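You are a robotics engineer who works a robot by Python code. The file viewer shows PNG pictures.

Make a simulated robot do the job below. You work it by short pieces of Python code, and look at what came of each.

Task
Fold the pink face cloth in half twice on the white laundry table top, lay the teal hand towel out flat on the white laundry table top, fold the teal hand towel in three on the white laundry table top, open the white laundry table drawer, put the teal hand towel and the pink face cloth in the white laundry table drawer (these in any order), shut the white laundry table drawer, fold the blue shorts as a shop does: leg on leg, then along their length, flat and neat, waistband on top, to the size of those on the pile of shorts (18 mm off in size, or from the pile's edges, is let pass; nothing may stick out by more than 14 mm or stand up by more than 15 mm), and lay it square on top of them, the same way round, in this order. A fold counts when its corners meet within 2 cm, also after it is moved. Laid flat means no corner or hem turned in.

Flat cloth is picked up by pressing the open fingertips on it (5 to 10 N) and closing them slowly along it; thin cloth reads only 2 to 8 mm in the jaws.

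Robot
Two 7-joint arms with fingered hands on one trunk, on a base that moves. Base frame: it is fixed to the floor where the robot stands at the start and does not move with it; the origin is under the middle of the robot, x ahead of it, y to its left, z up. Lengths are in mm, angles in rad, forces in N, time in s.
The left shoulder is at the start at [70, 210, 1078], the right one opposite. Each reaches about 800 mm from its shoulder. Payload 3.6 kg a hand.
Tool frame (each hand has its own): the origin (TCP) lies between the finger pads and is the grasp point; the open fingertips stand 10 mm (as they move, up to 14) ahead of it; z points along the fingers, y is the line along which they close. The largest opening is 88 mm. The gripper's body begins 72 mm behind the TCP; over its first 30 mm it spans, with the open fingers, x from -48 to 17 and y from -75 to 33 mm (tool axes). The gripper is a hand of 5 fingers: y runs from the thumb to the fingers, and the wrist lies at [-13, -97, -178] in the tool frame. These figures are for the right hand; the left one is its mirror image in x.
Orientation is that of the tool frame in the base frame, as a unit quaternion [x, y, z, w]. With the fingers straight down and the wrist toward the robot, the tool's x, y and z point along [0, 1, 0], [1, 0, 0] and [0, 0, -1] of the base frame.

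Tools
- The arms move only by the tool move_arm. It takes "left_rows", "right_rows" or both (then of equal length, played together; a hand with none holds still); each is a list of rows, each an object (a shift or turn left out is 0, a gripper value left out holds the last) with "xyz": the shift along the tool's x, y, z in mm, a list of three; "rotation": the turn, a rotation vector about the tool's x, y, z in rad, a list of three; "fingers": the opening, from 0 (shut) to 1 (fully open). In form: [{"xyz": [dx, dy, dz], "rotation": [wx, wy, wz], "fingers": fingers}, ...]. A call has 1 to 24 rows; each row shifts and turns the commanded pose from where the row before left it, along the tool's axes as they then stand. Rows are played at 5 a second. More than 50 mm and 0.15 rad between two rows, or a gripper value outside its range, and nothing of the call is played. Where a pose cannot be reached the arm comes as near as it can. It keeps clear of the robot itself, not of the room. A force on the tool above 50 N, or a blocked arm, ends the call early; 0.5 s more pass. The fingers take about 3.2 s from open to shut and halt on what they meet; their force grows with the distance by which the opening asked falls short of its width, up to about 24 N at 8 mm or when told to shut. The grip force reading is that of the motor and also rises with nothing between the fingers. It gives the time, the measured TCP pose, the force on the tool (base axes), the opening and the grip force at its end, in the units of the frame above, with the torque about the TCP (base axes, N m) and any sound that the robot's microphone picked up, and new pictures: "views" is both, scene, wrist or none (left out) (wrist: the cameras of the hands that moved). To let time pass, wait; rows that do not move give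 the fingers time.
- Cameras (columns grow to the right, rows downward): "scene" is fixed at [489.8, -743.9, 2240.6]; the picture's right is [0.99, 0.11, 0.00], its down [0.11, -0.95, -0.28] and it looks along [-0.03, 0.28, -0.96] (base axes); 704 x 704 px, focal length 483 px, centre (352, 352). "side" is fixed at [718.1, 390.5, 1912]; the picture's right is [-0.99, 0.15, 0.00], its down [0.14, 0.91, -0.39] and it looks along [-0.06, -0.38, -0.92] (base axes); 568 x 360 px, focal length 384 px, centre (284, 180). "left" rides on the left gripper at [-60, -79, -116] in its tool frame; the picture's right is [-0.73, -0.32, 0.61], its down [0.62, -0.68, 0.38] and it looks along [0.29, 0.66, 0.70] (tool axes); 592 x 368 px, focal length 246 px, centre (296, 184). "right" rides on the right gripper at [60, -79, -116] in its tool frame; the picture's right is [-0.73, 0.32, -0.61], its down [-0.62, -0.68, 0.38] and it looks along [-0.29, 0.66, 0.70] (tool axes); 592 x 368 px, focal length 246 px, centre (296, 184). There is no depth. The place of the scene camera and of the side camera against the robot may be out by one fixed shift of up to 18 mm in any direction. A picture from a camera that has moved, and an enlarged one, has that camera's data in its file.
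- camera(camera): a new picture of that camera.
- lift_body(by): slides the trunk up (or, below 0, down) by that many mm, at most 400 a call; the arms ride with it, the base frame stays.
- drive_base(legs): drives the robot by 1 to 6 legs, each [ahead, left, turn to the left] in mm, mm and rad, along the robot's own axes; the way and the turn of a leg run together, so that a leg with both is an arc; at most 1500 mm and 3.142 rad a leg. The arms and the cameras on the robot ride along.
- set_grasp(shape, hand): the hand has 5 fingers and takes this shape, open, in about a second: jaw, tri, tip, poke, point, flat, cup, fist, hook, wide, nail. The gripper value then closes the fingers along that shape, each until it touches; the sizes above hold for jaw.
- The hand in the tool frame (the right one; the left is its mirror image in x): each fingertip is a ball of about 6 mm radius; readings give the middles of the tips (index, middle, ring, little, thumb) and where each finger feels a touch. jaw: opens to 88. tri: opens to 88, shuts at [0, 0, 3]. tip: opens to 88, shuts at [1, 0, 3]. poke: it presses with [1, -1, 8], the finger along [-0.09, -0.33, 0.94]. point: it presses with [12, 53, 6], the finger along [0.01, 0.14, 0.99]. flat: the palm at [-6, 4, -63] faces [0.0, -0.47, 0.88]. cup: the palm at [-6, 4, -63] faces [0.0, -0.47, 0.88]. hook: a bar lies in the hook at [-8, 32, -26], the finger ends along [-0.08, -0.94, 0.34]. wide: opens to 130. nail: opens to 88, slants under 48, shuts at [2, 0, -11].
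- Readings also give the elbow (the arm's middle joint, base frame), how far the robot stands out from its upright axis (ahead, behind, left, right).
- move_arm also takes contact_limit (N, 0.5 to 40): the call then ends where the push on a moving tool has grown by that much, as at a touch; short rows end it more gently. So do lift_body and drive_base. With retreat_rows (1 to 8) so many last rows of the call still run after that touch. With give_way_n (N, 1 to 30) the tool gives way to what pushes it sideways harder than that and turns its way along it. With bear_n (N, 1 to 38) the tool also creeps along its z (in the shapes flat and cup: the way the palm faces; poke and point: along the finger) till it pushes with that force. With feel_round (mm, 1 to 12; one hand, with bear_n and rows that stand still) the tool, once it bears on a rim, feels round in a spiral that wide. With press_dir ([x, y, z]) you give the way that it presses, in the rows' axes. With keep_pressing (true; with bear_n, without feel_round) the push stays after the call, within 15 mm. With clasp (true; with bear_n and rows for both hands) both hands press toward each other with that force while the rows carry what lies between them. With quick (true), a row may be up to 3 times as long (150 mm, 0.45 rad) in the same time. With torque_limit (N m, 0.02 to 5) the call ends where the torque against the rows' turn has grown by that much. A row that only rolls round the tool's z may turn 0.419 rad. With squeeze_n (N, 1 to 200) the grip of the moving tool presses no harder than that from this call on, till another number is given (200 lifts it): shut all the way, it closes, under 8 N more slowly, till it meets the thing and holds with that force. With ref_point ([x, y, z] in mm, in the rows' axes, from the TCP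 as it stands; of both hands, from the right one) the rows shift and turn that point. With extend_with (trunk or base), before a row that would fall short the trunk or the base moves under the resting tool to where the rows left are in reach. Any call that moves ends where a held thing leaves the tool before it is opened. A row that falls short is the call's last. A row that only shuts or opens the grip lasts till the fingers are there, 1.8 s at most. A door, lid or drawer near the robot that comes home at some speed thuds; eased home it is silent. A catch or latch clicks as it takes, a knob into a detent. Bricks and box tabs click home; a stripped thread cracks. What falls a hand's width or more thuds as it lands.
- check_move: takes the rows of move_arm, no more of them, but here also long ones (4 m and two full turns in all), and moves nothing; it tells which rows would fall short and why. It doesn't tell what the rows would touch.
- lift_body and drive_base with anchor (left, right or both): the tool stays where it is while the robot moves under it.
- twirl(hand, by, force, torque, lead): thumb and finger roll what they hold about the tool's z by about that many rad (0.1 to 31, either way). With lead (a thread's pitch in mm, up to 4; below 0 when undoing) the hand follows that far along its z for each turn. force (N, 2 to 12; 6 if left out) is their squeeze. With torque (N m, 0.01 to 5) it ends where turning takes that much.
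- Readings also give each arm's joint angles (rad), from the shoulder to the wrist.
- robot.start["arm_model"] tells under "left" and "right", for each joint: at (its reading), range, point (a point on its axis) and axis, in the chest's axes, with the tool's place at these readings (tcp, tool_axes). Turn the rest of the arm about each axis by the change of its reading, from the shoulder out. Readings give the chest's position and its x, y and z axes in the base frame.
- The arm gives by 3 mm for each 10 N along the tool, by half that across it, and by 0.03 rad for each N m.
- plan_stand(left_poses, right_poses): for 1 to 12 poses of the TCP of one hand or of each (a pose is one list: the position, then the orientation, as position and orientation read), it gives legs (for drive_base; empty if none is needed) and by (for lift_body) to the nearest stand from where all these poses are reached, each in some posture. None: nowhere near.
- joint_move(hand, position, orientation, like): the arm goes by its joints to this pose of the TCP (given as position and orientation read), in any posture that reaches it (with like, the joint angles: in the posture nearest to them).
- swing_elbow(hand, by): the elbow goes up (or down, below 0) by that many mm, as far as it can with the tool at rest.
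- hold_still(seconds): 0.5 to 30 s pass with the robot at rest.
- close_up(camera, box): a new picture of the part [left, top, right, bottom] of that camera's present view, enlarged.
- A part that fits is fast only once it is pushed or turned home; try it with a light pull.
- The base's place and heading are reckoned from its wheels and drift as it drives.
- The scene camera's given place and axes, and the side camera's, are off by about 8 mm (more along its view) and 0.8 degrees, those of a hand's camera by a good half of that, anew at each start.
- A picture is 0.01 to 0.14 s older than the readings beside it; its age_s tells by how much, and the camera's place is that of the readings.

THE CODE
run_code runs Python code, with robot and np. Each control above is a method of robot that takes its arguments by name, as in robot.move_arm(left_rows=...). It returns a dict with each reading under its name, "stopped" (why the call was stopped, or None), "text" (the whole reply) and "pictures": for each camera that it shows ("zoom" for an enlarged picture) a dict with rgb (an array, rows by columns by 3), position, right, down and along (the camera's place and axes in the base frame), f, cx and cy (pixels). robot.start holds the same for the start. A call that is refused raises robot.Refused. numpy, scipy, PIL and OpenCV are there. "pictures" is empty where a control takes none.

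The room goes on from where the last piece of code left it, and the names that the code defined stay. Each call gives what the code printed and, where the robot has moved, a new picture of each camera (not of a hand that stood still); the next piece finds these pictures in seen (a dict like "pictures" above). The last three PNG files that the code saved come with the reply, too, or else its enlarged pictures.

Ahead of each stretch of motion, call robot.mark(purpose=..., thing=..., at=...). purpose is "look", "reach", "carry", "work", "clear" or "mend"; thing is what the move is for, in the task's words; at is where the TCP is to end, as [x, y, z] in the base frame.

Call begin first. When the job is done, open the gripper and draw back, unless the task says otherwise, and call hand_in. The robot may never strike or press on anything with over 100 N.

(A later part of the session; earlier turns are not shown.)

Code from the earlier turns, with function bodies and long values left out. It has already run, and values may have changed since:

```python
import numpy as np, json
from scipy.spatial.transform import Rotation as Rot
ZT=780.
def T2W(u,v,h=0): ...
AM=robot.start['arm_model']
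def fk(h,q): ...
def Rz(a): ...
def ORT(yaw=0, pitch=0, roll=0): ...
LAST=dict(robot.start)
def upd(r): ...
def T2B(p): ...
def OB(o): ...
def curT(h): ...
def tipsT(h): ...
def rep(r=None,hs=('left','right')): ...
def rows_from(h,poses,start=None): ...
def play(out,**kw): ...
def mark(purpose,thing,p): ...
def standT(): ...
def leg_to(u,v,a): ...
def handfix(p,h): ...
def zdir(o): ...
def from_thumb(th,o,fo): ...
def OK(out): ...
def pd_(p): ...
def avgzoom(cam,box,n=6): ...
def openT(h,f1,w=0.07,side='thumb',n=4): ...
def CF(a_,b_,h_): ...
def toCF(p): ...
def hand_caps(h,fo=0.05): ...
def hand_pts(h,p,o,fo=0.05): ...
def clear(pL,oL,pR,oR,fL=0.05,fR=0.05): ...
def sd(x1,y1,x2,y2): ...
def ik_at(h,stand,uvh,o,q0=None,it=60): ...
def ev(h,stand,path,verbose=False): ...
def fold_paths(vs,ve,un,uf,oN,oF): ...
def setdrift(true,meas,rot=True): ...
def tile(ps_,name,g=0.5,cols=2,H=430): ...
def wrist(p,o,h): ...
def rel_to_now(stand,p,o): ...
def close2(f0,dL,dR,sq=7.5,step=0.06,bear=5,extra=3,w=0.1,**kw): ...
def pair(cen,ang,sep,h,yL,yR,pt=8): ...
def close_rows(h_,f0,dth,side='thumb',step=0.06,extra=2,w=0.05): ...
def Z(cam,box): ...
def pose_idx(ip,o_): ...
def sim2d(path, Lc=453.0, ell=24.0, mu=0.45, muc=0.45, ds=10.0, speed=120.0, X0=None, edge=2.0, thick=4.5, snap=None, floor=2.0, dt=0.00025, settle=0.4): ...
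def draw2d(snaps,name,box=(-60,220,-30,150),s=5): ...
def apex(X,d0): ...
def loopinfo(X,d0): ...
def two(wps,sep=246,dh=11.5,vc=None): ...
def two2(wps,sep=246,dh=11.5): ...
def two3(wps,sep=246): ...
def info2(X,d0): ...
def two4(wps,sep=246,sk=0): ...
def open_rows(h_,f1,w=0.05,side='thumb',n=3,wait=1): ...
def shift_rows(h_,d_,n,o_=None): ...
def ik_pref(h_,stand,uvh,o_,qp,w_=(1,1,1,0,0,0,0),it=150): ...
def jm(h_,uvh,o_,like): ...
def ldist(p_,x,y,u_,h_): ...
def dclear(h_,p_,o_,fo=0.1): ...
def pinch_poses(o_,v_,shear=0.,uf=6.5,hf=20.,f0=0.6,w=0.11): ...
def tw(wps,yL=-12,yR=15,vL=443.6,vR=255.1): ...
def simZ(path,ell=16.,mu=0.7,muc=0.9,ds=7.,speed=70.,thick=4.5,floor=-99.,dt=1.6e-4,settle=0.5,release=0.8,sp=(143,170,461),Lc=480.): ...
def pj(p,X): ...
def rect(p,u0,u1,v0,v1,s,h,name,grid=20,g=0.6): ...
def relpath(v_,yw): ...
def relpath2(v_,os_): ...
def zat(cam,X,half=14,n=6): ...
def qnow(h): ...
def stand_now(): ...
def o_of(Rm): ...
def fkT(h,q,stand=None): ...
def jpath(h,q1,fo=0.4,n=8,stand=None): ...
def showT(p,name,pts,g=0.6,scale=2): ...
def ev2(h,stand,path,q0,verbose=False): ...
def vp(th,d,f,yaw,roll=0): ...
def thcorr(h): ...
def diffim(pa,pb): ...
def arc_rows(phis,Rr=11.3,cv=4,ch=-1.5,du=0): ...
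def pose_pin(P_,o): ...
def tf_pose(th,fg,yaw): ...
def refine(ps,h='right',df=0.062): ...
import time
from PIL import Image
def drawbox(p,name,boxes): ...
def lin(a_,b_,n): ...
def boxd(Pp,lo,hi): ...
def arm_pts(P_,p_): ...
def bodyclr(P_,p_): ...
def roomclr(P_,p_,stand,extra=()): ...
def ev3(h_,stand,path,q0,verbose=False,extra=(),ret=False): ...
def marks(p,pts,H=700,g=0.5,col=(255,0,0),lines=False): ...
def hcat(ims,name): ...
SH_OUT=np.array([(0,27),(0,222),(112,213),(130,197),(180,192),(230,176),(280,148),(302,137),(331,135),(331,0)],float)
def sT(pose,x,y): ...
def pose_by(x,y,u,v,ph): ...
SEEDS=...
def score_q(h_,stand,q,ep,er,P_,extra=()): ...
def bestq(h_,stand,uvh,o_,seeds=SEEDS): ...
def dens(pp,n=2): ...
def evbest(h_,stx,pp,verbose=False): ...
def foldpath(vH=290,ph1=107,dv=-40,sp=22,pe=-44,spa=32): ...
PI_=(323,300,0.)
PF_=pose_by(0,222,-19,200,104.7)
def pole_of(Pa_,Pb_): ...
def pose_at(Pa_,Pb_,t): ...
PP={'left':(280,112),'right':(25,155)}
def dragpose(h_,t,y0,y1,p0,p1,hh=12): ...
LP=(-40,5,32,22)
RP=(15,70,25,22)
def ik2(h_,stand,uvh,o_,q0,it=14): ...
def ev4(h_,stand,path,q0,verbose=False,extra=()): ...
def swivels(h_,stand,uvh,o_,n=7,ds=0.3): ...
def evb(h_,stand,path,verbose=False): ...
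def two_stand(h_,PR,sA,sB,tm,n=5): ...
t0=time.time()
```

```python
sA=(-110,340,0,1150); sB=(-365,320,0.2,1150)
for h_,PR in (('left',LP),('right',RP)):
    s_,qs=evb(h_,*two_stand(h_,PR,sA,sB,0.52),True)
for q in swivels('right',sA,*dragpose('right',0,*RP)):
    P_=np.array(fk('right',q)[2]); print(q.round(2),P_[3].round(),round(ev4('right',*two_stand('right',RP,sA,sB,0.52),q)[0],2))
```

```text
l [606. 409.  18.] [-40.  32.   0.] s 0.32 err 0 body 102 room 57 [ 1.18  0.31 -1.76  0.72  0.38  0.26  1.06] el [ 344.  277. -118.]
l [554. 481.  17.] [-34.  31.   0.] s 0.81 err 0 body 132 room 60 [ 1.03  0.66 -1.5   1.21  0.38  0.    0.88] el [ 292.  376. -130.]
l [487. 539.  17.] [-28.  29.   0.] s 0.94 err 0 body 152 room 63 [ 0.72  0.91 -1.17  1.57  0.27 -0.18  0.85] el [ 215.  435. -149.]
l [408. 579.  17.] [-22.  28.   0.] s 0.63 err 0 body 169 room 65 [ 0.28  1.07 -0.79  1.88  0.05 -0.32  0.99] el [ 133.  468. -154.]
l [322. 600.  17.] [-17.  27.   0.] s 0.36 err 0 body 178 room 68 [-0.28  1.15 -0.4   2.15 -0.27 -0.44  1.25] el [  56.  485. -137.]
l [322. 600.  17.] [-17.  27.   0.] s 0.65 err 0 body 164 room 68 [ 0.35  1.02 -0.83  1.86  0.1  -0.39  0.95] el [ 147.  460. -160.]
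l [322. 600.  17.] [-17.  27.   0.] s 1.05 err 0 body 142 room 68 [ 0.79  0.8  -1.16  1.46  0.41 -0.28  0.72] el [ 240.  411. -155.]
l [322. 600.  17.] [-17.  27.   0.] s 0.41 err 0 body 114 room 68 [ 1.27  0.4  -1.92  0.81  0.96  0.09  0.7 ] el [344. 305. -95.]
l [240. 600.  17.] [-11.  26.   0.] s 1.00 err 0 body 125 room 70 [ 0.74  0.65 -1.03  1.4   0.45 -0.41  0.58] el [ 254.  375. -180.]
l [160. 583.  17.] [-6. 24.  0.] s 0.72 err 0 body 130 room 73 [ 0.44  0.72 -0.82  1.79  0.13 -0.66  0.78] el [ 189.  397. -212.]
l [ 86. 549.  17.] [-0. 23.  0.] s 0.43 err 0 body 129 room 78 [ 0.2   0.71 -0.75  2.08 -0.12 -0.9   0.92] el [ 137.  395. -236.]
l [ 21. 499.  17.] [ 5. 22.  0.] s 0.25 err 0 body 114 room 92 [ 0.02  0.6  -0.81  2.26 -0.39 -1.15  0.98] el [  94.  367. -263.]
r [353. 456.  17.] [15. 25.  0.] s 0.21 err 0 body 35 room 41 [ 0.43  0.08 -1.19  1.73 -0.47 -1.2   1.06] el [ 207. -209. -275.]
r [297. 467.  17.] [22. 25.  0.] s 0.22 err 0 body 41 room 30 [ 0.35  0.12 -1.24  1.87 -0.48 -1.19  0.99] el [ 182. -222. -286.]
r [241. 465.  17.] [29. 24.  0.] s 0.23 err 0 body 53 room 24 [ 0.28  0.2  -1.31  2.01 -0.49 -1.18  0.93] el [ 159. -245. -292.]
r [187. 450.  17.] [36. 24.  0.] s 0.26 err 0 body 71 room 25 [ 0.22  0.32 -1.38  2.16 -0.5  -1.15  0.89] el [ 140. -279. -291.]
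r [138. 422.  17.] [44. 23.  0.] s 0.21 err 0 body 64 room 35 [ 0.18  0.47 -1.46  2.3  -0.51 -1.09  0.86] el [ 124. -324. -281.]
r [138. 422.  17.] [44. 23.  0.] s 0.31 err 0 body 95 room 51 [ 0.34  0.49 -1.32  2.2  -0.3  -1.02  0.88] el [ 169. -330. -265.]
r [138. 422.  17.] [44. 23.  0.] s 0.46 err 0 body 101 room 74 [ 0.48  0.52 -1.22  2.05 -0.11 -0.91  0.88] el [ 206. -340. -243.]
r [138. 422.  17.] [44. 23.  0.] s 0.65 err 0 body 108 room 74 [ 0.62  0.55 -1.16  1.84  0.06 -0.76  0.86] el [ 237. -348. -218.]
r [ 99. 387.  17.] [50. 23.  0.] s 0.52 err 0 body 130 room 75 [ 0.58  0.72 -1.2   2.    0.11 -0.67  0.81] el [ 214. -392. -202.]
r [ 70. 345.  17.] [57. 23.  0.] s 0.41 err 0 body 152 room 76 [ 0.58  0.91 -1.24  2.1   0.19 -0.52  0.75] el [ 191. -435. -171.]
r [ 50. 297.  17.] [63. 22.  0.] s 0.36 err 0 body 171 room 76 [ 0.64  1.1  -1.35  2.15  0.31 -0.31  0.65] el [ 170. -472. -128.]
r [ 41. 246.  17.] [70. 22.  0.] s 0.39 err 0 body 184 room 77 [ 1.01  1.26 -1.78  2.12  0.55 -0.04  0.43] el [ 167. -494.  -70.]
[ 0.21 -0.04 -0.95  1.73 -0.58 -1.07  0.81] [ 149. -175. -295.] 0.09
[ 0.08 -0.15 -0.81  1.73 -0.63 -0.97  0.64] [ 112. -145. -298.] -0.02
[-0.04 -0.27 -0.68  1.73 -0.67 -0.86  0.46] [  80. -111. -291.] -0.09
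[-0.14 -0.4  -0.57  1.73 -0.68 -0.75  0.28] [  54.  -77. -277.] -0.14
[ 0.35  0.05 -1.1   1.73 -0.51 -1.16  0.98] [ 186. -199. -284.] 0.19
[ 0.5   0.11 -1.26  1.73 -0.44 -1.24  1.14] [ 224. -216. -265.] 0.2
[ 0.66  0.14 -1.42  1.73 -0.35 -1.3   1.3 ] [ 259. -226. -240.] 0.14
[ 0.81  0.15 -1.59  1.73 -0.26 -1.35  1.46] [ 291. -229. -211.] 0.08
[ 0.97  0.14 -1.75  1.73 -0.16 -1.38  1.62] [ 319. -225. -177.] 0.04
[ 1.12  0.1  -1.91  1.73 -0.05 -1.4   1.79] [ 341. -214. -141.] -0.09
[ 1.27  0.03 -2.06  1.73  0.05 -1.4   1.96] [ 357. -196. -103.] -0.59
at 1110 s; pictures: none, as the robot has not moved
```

```python
RP=(42,80,25,22); LP=(-40,5,32,22)
sA=(-115,340,0,1150); sB=(-365,320,0.2,1150)
for q in swivels('right',sA,*dragpose('right',0,*RP)):
    P_=np.array(fk('right',q)[2]); print(q.round(2),P_[3].round(),round(ev4('right',*two_stand('right',RP,sA,sB,0.52),q)[0],2))
for q in swivels('left',sA,*dragpose('left',0,*LP)):
    P_=np.array(fk('left',q)[2]); print(q.round(2),P_[3].round(),round(ev4('left',*two_stand('left',LP,sA,sB,0.52),q)[0],2))
st=stand_now(); qr=np.array(LAST['right_joint angles']); ql=np.array(LAST['left_joint angles'])
pr_=[((-60,378,-55),(7,66)),((-100,385,-5),(18,55)),((-120,400,70),(35,38))]
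pth=dens([(tuple(curT('right')[0]),(7,66))]+pr_,3); ev4('right',st,pth,qr,True)
pl_=[((-20,520,100),(-35,36))]
pth=dens([(tuple(curT('left')[0]),(-55,45))]+pl_,8); ev4('left',st,pth,ql,True)
```

```text
[ 0.46  0.23 -1.07  1.76  0.03 -0.79  0.55] [ 215. -256. -267.] 0.08
[ 0.33  0.15 -0.92  1.76  0.06 -0.79  0.34] [ 185. -234. -284.] 0.21
[ 0.22  0.05 -0.78  1.76  0.09 -0.81  0.12] [ 156. -207. -295.] 0.13
[ 0.12 -0.06 -0.65  1.76  0.12 -0.82 -0.09] [ 128. -174. -300.] 0.11
[ 0.04 -0.19 -0.52  1.76  0.14 -0.84 -0.31] [ 104. -138. -297.] -0.02
[-0.04 -0.34 -0.4   1.76  0.15 -0.87 -0.53] [  84.  -99. -287.] -0.07
[ 0.59  0.29 -1.23  1.76 -0.01 -0.79  0.76] [ 244. -271. -245.] 0.18
[ 0.73  0.32 -1.39  1.76 -0.04 -0.79  0.96] [ 272. -281. -220.] 0.21
[ 0.87  0.34 -1.56  1.76 -0.07 -0.8   1.17] [ 297. -284. -191.] 0.21
[ 1.02  0.33 -1.72  1.76 -0.09 -0.81  1.36] [ 321. -282. -160.] 0.21
[ 1.16  0.29 -1.89  1.76 -0.12 -0.82  1.56] [ 341. -273. -128.] 0.21
[ 1.3   0.24 -2.05  1.76 -0.14 -0.84  1.77] [ 357. -258.  -94.] 0.21
[ 1.43  0.16 -2.21  1.76 -0.15 -0.86  1.97] [ 368. -236.  -60.] 0.21
[ 0.84  0.13 -0.53  0.66  1.57 -0.52 -1.22] [ 313.  236. -183.] 0.25
[ 0.82  0.07 -0.32  0.66  1.38 -0.6  -1.24] [ 310.  223. -189.] 0.25
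[ 0.8   0.   -0.11  0.66  1.2  -0.67 -1.27] [ 308.  208. -192.] 0.02
[ 0.8  -0.07  0.11  0.66  1.02 -0.73 -1.32] [ 308.  192. -191.] -0.08
[ 0.82 -0.14  0.33  0.66  0.85 -0.79 -1.39] [ 309.  177. -188.] -0.09
[ 0.85 -0.2   0.55  0.66  0.69 -0.85 -1.46] [ 312.  163. -181.] -0.09
[ 0.89 -0.26  0.77  0.66  0.53 -0.89 -1.54] [ 316.  151. -172.] -0.09
[ 0.95 -0.3   1.    0.66  0.37 -0.92 -1.63] [ 321.  142. -161.] -0.09
[ 0.88  0.19 -0.72  0.66  1.77 -0.46 -1.24] [ 317.  247. -176.] 0.25
[ 0.93  0.23 -0.91  0.66  1.99 -0.4  -1.28] [ 321.  256. -168.] -0.34
[ 0.97  0.25 -1.07  0.66  2.21 -0.35 -1.36] [ 326.  262. -159.] -0.34
[ 1.01  0.27 -1.22  0.66  2.44 -0.32 -1.46] [ 330.  266. -151.] -0.34
[ 1.05  0.28 -1.36  0.66  2.68 -0.29 -1.58] [ 334.  268. -143.] -0.34
[ 1.08  0.29 -1.45  0.66  2.86 -0.28 -1.68] [ 336.  269. -137.] -0.34
[ 1.11  0.29 -1.53  0.66 -0.12  0.28  1.38] [ 339.  270. -133.] 0.16
[ 1.07  0.29 -1.41  0.66 -0.36  0.29  1.51] [ 335.  269. -140.] 0.09
[ 1.03  0.28 -1.28  0.66 -0.6   0.31  1.64] [ 331.  267. -148.] 0.01
[ 0.99  0.26 -1.14  0.66 -0.83  0.34  1.74] [ 328.  264. -156.] -0.38
[ 0.94  0.24 -0.98  0.66 -1.06  0.38  1.83] [ 323.  259. -164.] -0.4
[ 0.9   0.2  -0.81  0.66 -1.28  0.43  1.89] [ 319.  251. -173.] -1.12
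[ 0.86  0.16 -0.61  0.66 -1.49  0.49  1.92] [ 315.  241. -181.] -1.12
[ 0.83  0.1  -0.41  0.66 -1.68  0.56  1.91] [ 311.  229. -187.] -1.12
[ 1.14  0.29 -1.65  0.66  0.11  0.28  1.24] [ 342.  270. -126.] 0.22
[ 1.18  0.28 -1.77  0.66  0.35  0.29  1.11] [ 345.  268. -119.] 0.25
[ 1.22  0.27 -1.9   0.66  0.59  0.31  0.98] [ 349.  266. -111.] 0.25
[ 1.26  0.26 -2.04  0.66  0.82  0.33  0.87] [ 353.  263. -103.] 0.25
[ 1.31  0.23 -2.2   0.66  1.05  0.38  0.79] [356. 257. -95.] 0.25
[ 1.35  0.2  -2.37  0.66  1.27  0.43  0.73] [360. 250. -86.] -0.34
[ 1.39  0.15 -2.56  0.66  1.48  0.49  0.7 ] [364. 239. -79.] -0.34
r [  1. 378. -76.] [ 7 66] s 0.16 err 0 body 26 room 119 [ 0.42  0.01 -0.98  1.01 -1.81 -0.87  2.21] el [ 207. -190. -274.]
r [-19. 378. -69.] [ 7. 66.] s 0.20 err 0 body 30 room 136 [ 0.35  0.05 -0.97  1.15 -1.79 -0.86  2.12] el [ 189. -202. -283.]
r [-40. 378. -62.] [ 7. 66.] s 0.25 err 0 body 35 room 154 [ 0.29  0.08 -0.96  1.26 -1.77 -0.86  2.05] el [ 172. -211. -290.]
r [-60. 378. -55.] [ 7. 66.] s 0.30 err 0 body 40 room 173 [ 0.23  0.1  -0.96  1.36 -1.76 -0.86  1.98] el [ 155. -219. -295.]
r [-73. 380. -38.] [11. 62.] s 0.38 err 0 body 48 room 181 [ 0.17  0.14 -0.91  1.55 -1.63 -0.72  1.8 ] el [ 138. -232. -299.]
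r [-87. 383. -22.] [14. 59.] s 0.43 err 0 body 53 room 191 [ 0.12  0.17 -0.86  1.7  -1.43 -0.61  1.57] el [ 123. -240. -302.]
r [-100.  385.   -5.] [18. 55.] s 0.47 err 0 body 57 room 200 [ 0.09  0.19 -0.83  1.84 -1.14 -0.56  1.28] el [ 115. -248. -302.]
r [-107.  390.   20.] [24. 49.] s 0.54 err 0 body 69 room 203 [ 0.2   0.29 -0.89  1.98 -0.7  -0.67  0.98] el [ 146. -276. -291.]
r [-113.  395.   45.] [29. 44.] s 0.43 err 0 body 79 room 211 [ 0.35  0.36 -0.96  2.08 -0.37 -0.8   0.83] el [ 186. -298. -271.]
r [-120.  400.   70.] [35. 38.] s 0.37 err 0 body 88 room 223 [ 0.51  0.41 -0.99  2.15 -0.07 -0.92  0.74] el [ 224. -311. -245.]
l [-281.  710.  103.] [-55  45] s 0.23 err 0 body 158 room 55 [-0.86  0.81  0.88  1.96  2.49 -1.19 -1.44] el [ -68.  448. -141.]
l [-248.  686.  103.] [-52.  44.] s 0.33 err 0 body 163 room 54 [-0.82  0.88  0.79  2.02  2.44 -1.01 -1.39] el [ -51.  458. -138.]
l [-216.  663.  102.] [-50.  43.] s 0.38 err 0 body 171 room 62 [-0.77  0.96  0.69  2.07  2.39 -0.83 -1.33] el [ -28.  472. -131.]
l [-183.  639.  102.] [-48.  42.] s 0.42 err 0 body 179 room 84 [-0.7   1.08  0.55  2.1   2.35 -0.63 -1.26] el [   2.  487. -117.]
l [-150.  615.  102.] [-45.  40.] s 0.41 err 0 body 187 room 123 [-0.56  1.22  0.34  2.1   2.35 -0.42 -1.21] el [ 40. 502. -94.]
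l [-118.  591.  101.] [-42.  39.] s 0.42 err 0 body 192 room 141 [-0.16  1.38 -0.13  2.09  2.38 -0.22 -1.16] el [ 86. 510. -66.]
l [-85. 568. 101.] [-40.  38.] s 0.46 err 0 body 190 room 159 [ 0.74  1.39 -1.06  2.05  1.9  -0.07 -0.6 ] el [132. 507. -49.]
l [-53. 544. 100.] [-38.  37.] s 0.51 err 0 body 182 room 153 [ 0.78  1.24 -1.02  2.    1.   -0.2   0.28] el [165. 492. -76.]
l [-20. 520. 100.] [-35.  36.] s 0.59 err 0 body 169 room 123 [ 0.77  1.07 -0.93  1.92  0.87 -0.35  0.35] el [ 196.  468. -107.]
at 1110 s; pictures: none, as the robot has not moved
```

```python
p0_,o0_=curT('right'); zd=zdir(tuple(o0_))
ps_=[(p0_-zd*5,tuple(o0_),0.15),(p0_-zd*9,tuple(o0_),0.3),(p0_-zd*12,tuple(o0_),0.42),(p0_-zd*15,tuple(o0_),0.5),(p0_-zd*18,tuple(o0_),0.5),(p0_-zd*30,tuple(o0_),0.5),(p0_-zd*48,tuple(o0_),0.5),(p0_-zd*70,(8,65,0),0.5),
     ((-86,382,-25),(12,61,0),0.4),((-100,386,2),(18,55,0),0.3),((-110,389,28),(24,49,0),0.2),((-116,391,48),(29,43,0),0.1),((-120,392,60),(33,39,0),0.05),((-121,392,65),(35,37,0),0.05)]
for p_,o_,f_ in ps_[:9]: print(np.round(p_),dclear('right',p_,o_,f_)['table'],end=' ')
out={'right_rows':rows_from('right',[(T2B(p_),OB(o_),f_) for p_,o_,f_ in ps_])}
if OK(out):
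    mark('clear','white laundry table drawer',(-121,392,65))
    r=play(out); rep(r,['right'])
qL,ep,el=ik_pref('left',stand_now(),(-10,545,85),(-35,35),[0.9,0.9,-1.2,1.8,0.5,-0.3,0.8]); print(qL.round(2),ep,el.round())
jpath('left',qL,0.4,n=8)
print(clear((-10,545,85),(-35,35),*curT('right')))
k3=zat('scene',(-40,371,-50),50,4); k2=zat('side',(-40,371,-50),50,4)
hcat([marks(k3,[(-31.5,320,-68),(-31.5,420,-68)]),marks(k2,[(-31.5,320,-68),(-31.5,420,-68)])],'/tmp/a.png')
```

```text
[ -3. 378. -74.] 9 [ -7. 377. -73.] 9 [-10. 377. -71.] 7 [-12. 377. -70.] 6 [-15. 376. -69.] 8 [-26. 375. -64.] 13 [-42. 373. -57.] 23 [-62. 371. -48.] 41 [-86 382 -25] 64 14 rows: every row is in reach
right fingertips at the last pose, as now bent (base frame): [[407.0, 0.0, 845.0], [416.0, -7.0, 845.0], [428.0, -14.0, 848.0], [438.0, -23.0, 857.0], [408.0, -5.0, 842.0]]
right T [-116.2  390.7   64.2] o [34.5 36.6  0.3] F [0.6, -0.8, -0.5] w 4.2 g 0.0 q [ 0.55  0.46 -1.02  2.14 -0.04 -0.92  0.78]
t 1113.8 chest z 1074.7
[ 0.92  1.13 -1.15  1.84  1.03 -0.23  0.26] 2.813605685961325e-13 [199. 475. -83.]
0.0 [-282.  709.  104.] [-55.  45.   0.] {'front': 136, 'right': 564, 'left': 157, 'floor': 209, 'table': 271} el [-662.  787.  147.] wr [-383.  875.  162.]
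0.12 [-234.  674.   74.] [-47.  41. -10.] {'front': 91, 'right': 523, 'left': 107, 'floor': 164, 'table': 210} el [-619.  791.  124.] wr [-330.  840.  139.]
0.25 [-188.  637.   55.] [-41.  37. -16.] {'front': 74, 'right': 483, 'left': 71, 'floor': 134, 'table': 157} el [-574.  794.  111.] wr [-282.  800.  131.]
0.38 [-146.  603.   45.] [-38.  33. -17.] {'front': 94, 'right': 448, 'left': 53, 'floor': 120, 'table': 114} el [-530.  798.  110.] wr [-241.  760.  132.]
0.5 [-109.  575.   42.] [-36.  30. -16.] {'front': 120, 'right': 420, 'left': 54, 'floor': 119, 'table': 81} el [-490.  801.  118.] wr [-208.  723.  139.]
0.62 [-76. 555.  46.] [-34.  29. -13.] {'front': 137, 'right': 401, 'left': 66, 'floor': 123, 'table': 61} el [-455.  804.  134.] wr [-185.  692.  149.]
0.75 [-48. 544.  56.] [-33.  30.  -9.] {'front': 149, 'right': 393, 'left': 80, 'floor': 132, 'table': 57} el [-427.  808.  157.] wr [-169.  670.  159.]
0.88 [-26. 541.  69.] [-33.  32.  -4.] {'front': 160, 'right': 394, 'left': 92, 'floor': 145, 'table': 60} el [-407.  812.  183.] wr [-158.  659.  168.]
1.0 [-10. 545.  85.] [-35.  35.  -0.] {'front': 168, 'right': 402, 'left': 103, 'floor': 159, 'table': 64} el [-396.  817.  211.] wr [-151.  659.  175.]
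(146.9, 13, 1)
at 1114 s; pictures: scene, right, side, a.png
```

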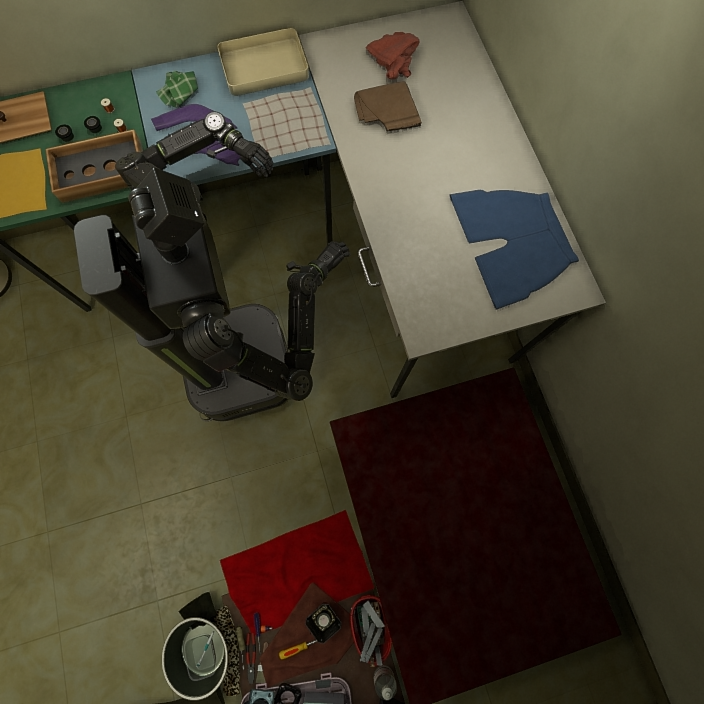

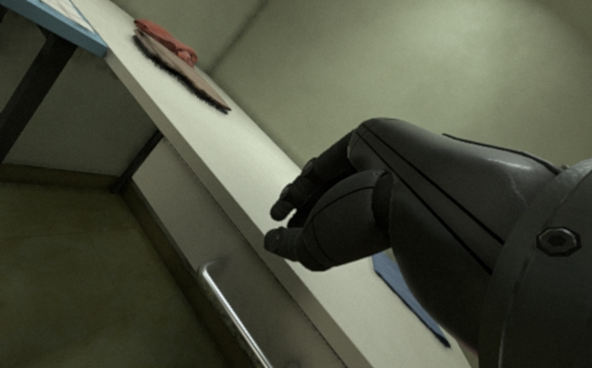

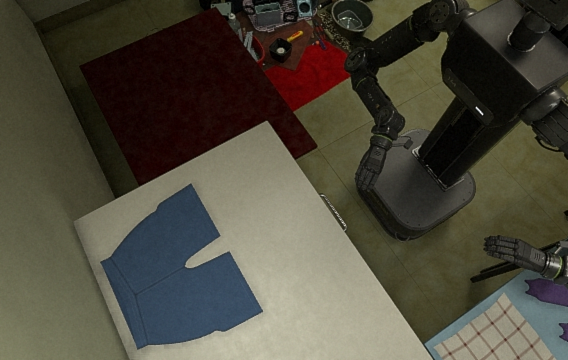

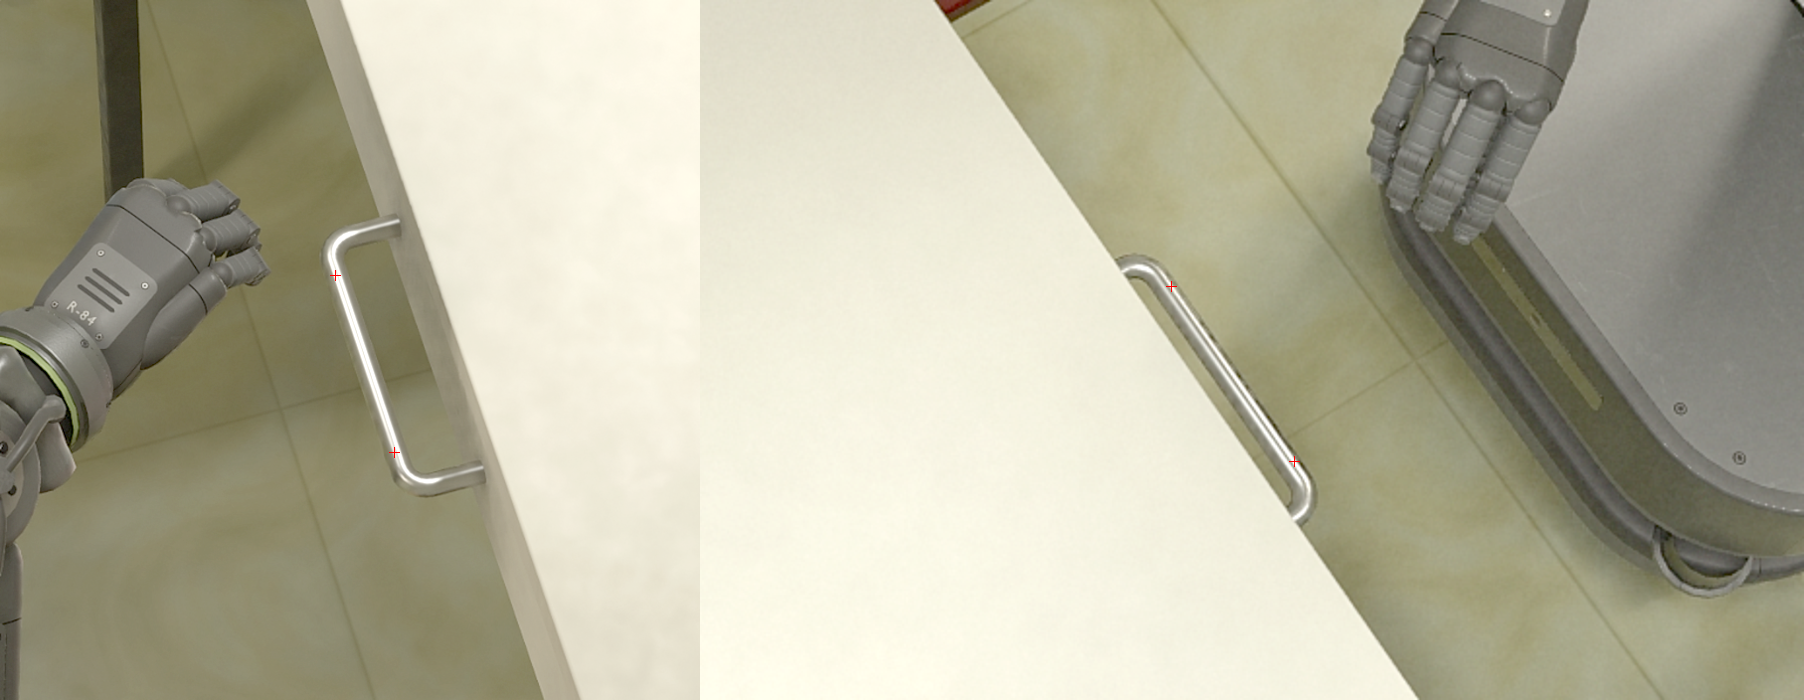

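```python
zr=zat('right',(220,900,15),55,8)
pts=[(190,822,2),(190,822,30),(320,822,2),(320,822,30),(110,880,2),(110,880,30),(110,1010,2),(110,1010,30)]
hcat([marks(zr,pts,H=1000)],'/tmp/a.png')
zp=zat('scene',(220,920,20),42,10)
rect(zp,80,360,780,1060,3.2,25,'/tmp/b.png',grid=20)
zb=zat('right',(450,300,5),50,6); hcat([marks(zb,[(323,522,2),(323,522,12),(323,327,2),(323,327,12),(323,272,2),(323,78,2),(323,78,12)],H=900)],'/tmp/c.png')
```

```text
at 1114 s; pictures: a.png, b.png, c.png
```

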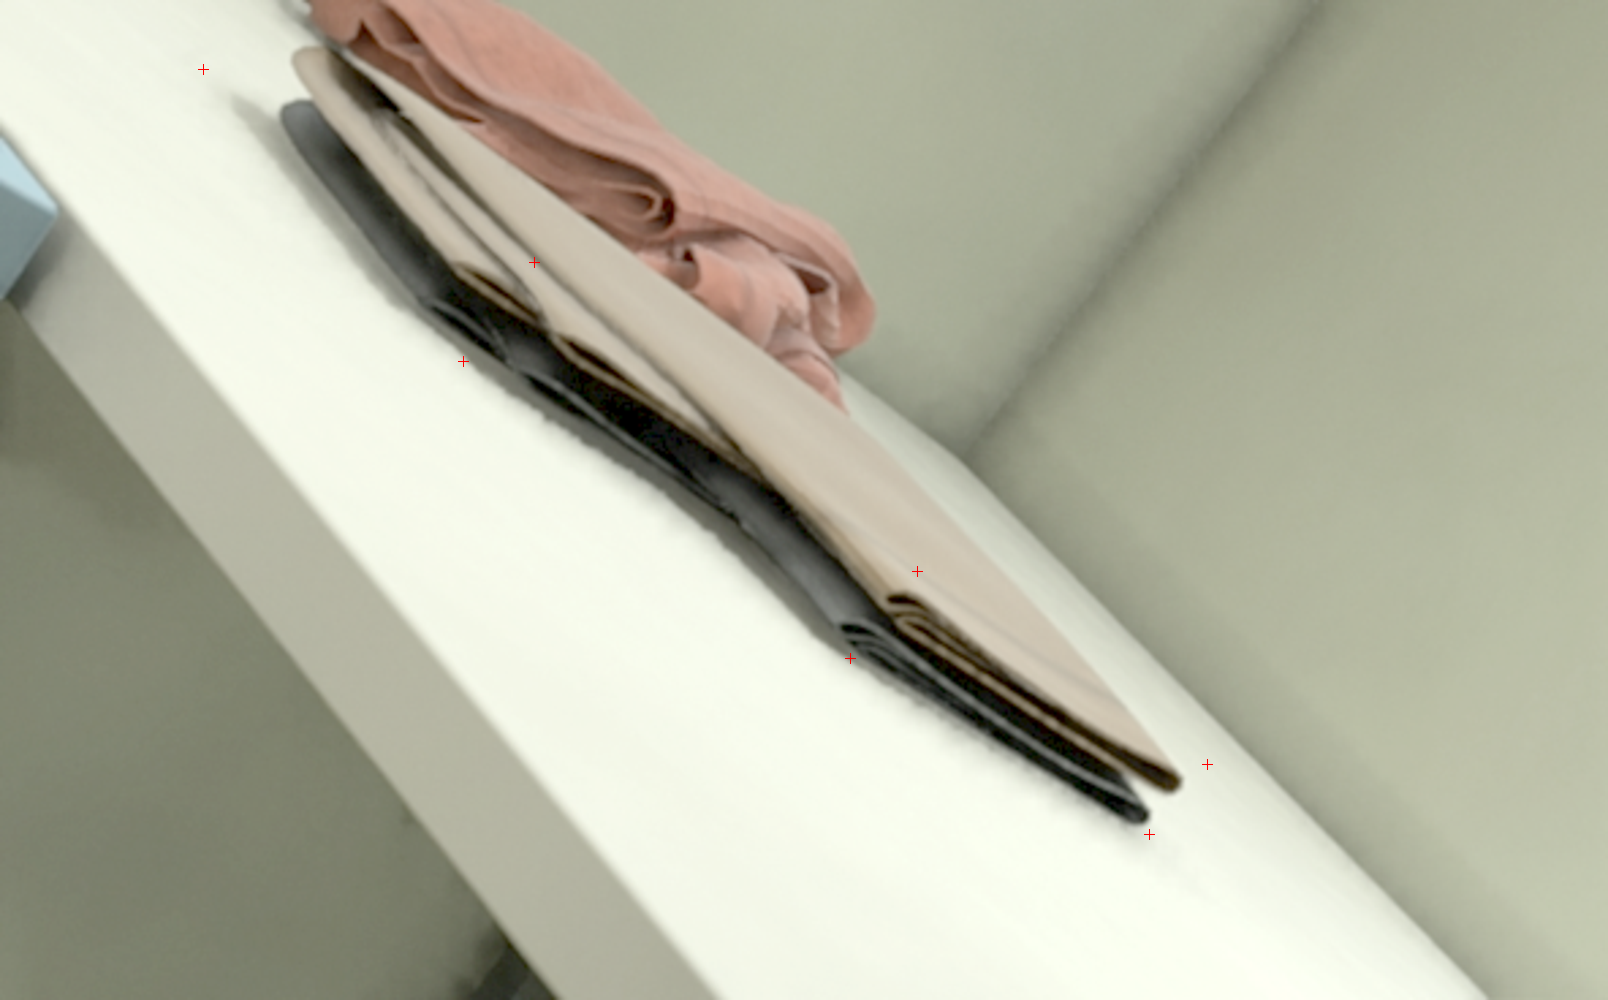

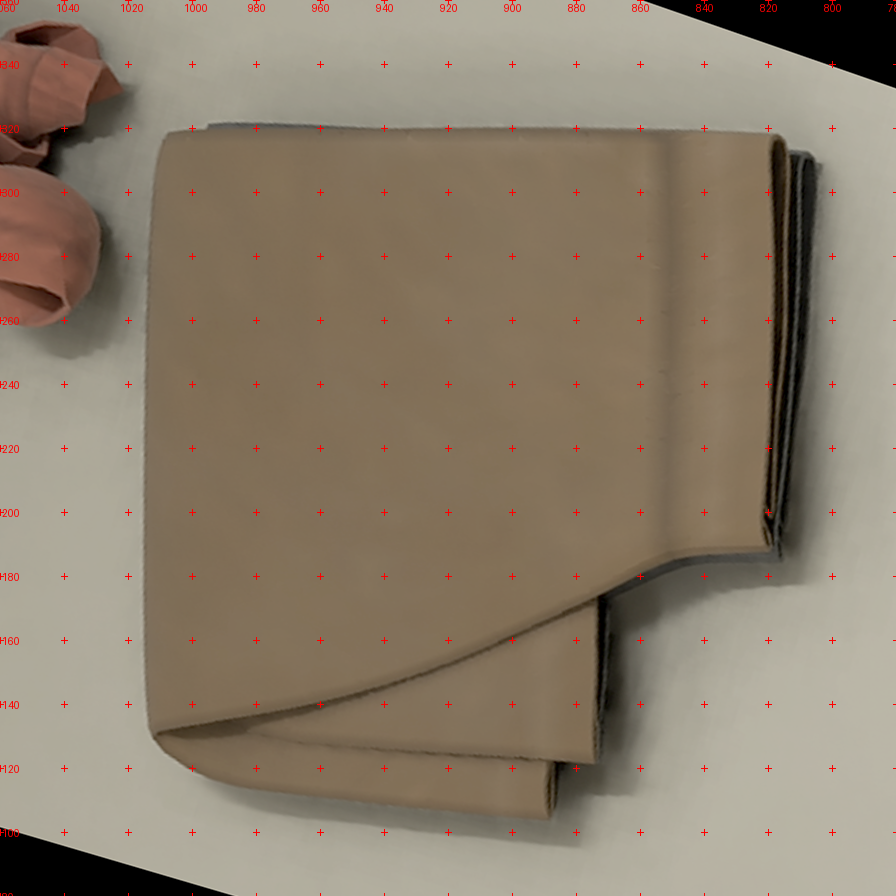

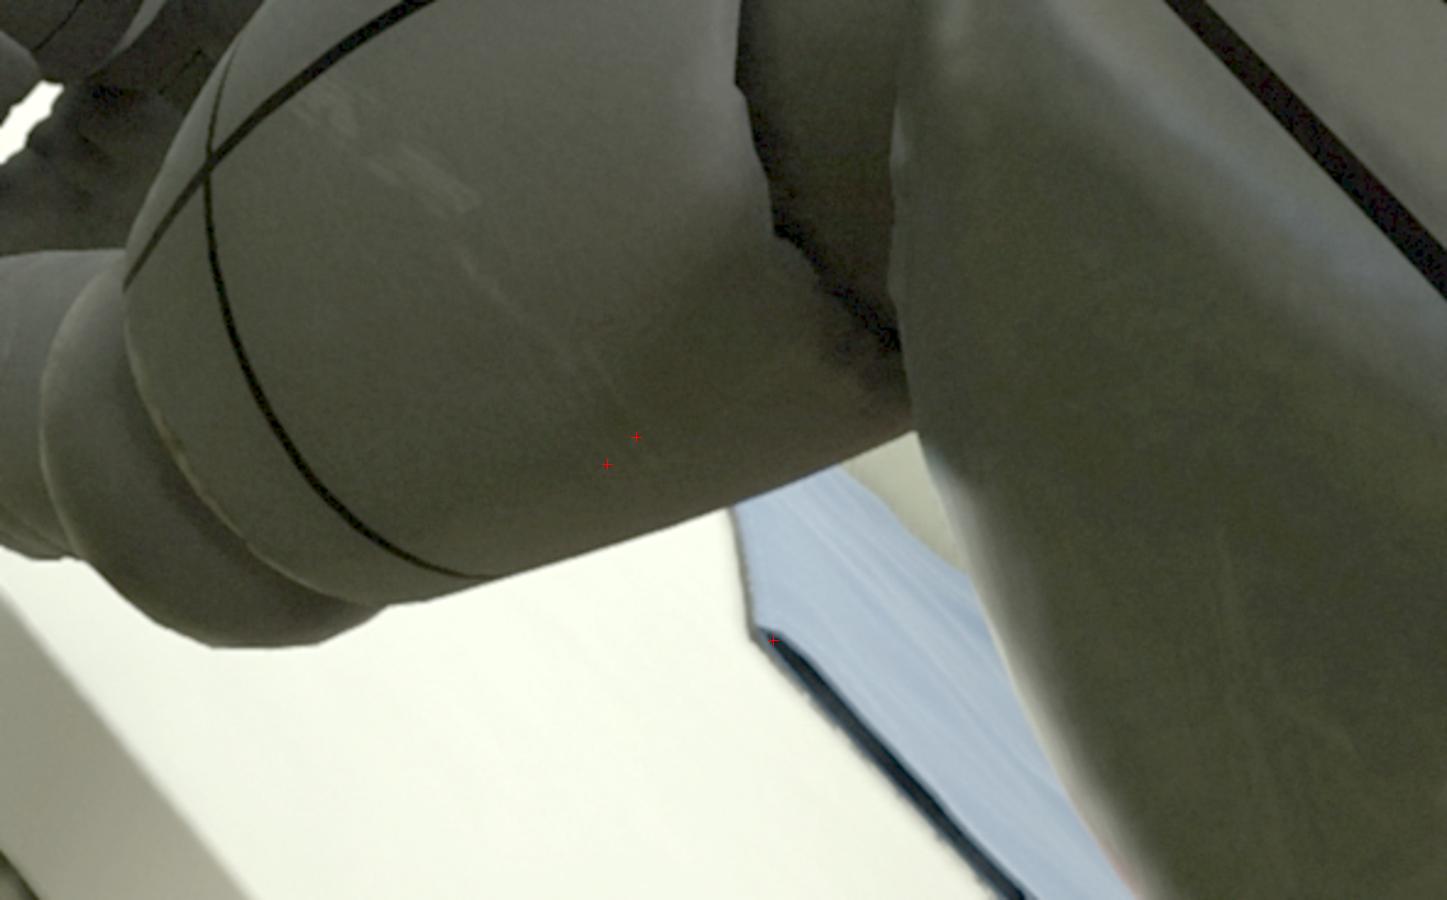

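```python
mark('reach','blue shorts',(606,409,18))
r=jm('left',(-10,545,85),(-35,35),qL); rep(r,['left'])
if not r['stopped']:
    r=upd(robot.lift_body(by=1150-LAST['chest position'][2])); rep(r)
    print(leg_to(-115,340,0))
```

```text
left T [ -9.8 545.   85. ] o [-35.   34.8   0. ] F [0.1, 1.5, 0.0] w 38.1 g 0.0 q [ 0.9   1.13 -1.11  1.85  1.02 -0.25  0.26]
t 1117.6 chest z 1073.8
left T [ -9.8 545.4 160.9] o [-35.   34.8   0. ] F [0.7, 1.7, 0.4] w 38.1 g 0.1 q [ 0.89  1.13 -1.1   1.85  1.02 -0.25  0.25]
right T [-117.   391.5  141. ] o [34.4 36.6  0.5] F [-0.2, -1.1, -0.9] w 4.2 g 0.0 q [ 0.55  0.46 -1.02  2.15 -0.04 -0.93  0.78]
t 1119.2 chest z 1151.2
[480.8, -1.3, 0.0033]
at 1119 s; pictures: scene, right, left, side
```

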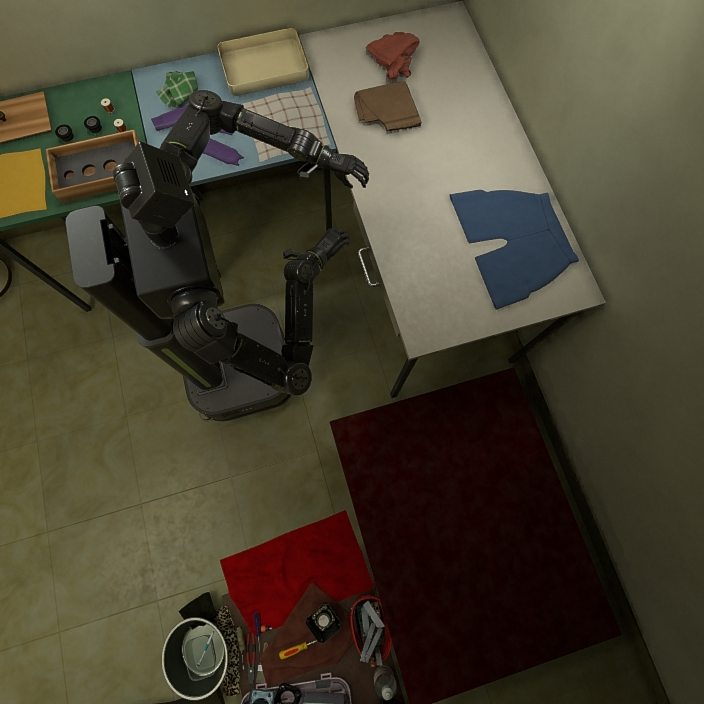

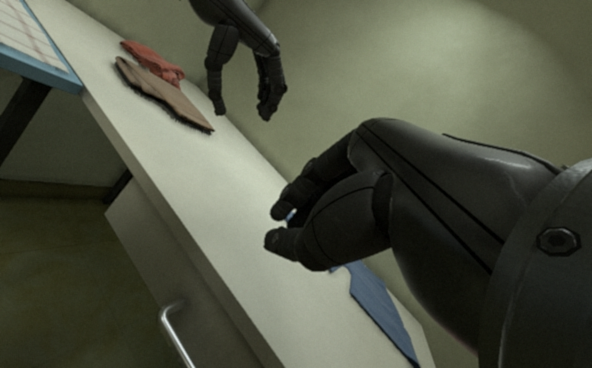

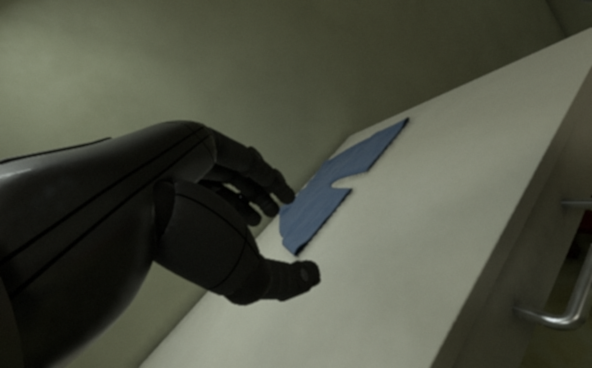

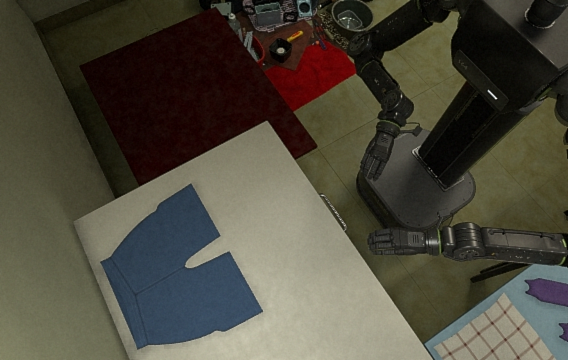

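```python
r=upd(robot.drive_base(legs=[leg_to(-115,340,0)])); rep(r); print(standT())
def tipcheck(name='/tmp/a.png',half=16,cams=('scene','side'),hs=('left','right')):
    ims=[]
    for h_ in hs:
        T_=np.array(tipsT(h_))
        for cm in cams:
            try: ims.append(marks(zat(cm,T_.mean(0),half,3),list(T_),H=460))
            except Exception as ex: print(cm,h_,ex)
    hcat(ims,name)
tipcheck()
```

```text
left T [480.2 540.2 160.7] o [-35.1  34.8  -0.1] F [0.4, 2.2, 0.7] w 38.1 g 0.0 q [ 0.89  1.13 -1.1   1.85  1.02 -0.25  0.25]
right T [373.3 386.8 140.9] o [34.4 36.6  0.5] F [0.7, -0.8, -0.6] w 4.2 g 0.0 q [ 0.55  0.46 -1.02  2.15 -0.04 -0.93  0.78]
t 1122.9 chest z 1151.2
[-110.694  334.606   -0.011]
at 1123 s; pictures: scene, right, left, side
```

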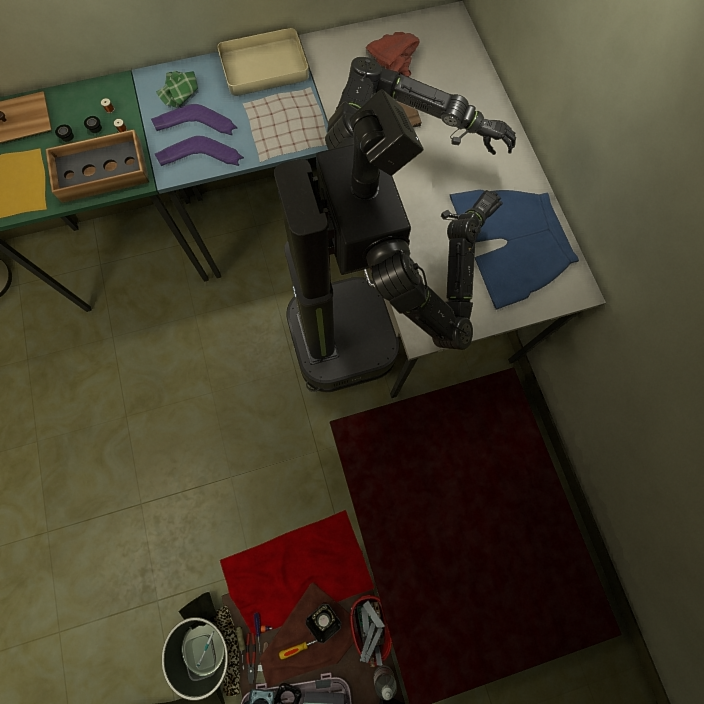

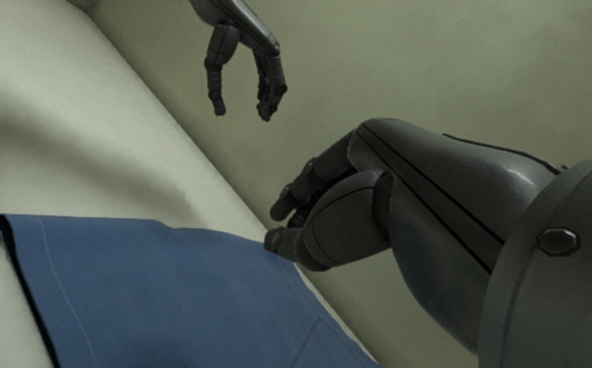

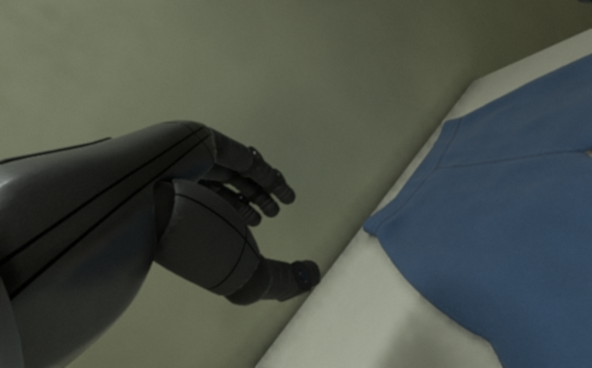

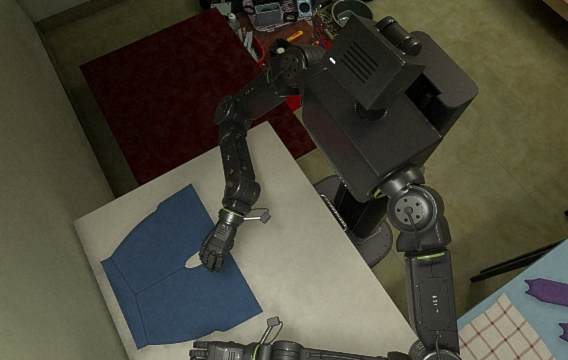

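```python
def outl(pose,hh=6,half=None):
    pts=[(*sT(pose,x,y),hh) for x,y in SH_OUT[:-1]]; pr_=[(*sT(pose,x,-y),hh) for x,y in SH_OUT[:-1][::-1]]
    return [(*sT(pose,129,0),hh),(*sT(pose,110,17),hh)]+pts+pr_+[(*sT(pose,110,-17),hh),(*sT(pose,129,0),hh)]
def hp(h_): return handfix(robot.camera(camera=h_)['pictures'][h_],h_)
def vcat(ims,name):
    o_=Image.new('RGB',(max(i.width for i in ims),sum(i.height for i in ims)));y=0
    for i in ims: o_.paste(i,(0,y)); y+=i.height
    o_.save(name)
def front(p,pts): return [X for X in pts if (T2W(*X)-p['position'])@p['along']>20]
pl=hp('left'); pr=hp('right')
vcat([marks(pl,front(pl,outl(PI_)),H=736),marks(pr,front(pr,outl(PI_)),H=736)],'/tmp/a.png')
def tipcheck(name='/tmp/b.png',half=14,cams=('scene','side'),hs=('left','right')):
    ims=[]
    for h_ in hs:
        T_=np.array(tipsT(h_))
        for cm in cams:
            try:
                im=marks(zat(cm,T_.mean(0),half,3),list(T_),H=460)
                if im.width<520: ims.append(im)
            except Exception as ex: print(cm,h_,ex)
    hcat(ims,name)
tipcheck()
```

```text
at 1123 s; pictures: a.png, b.png
```

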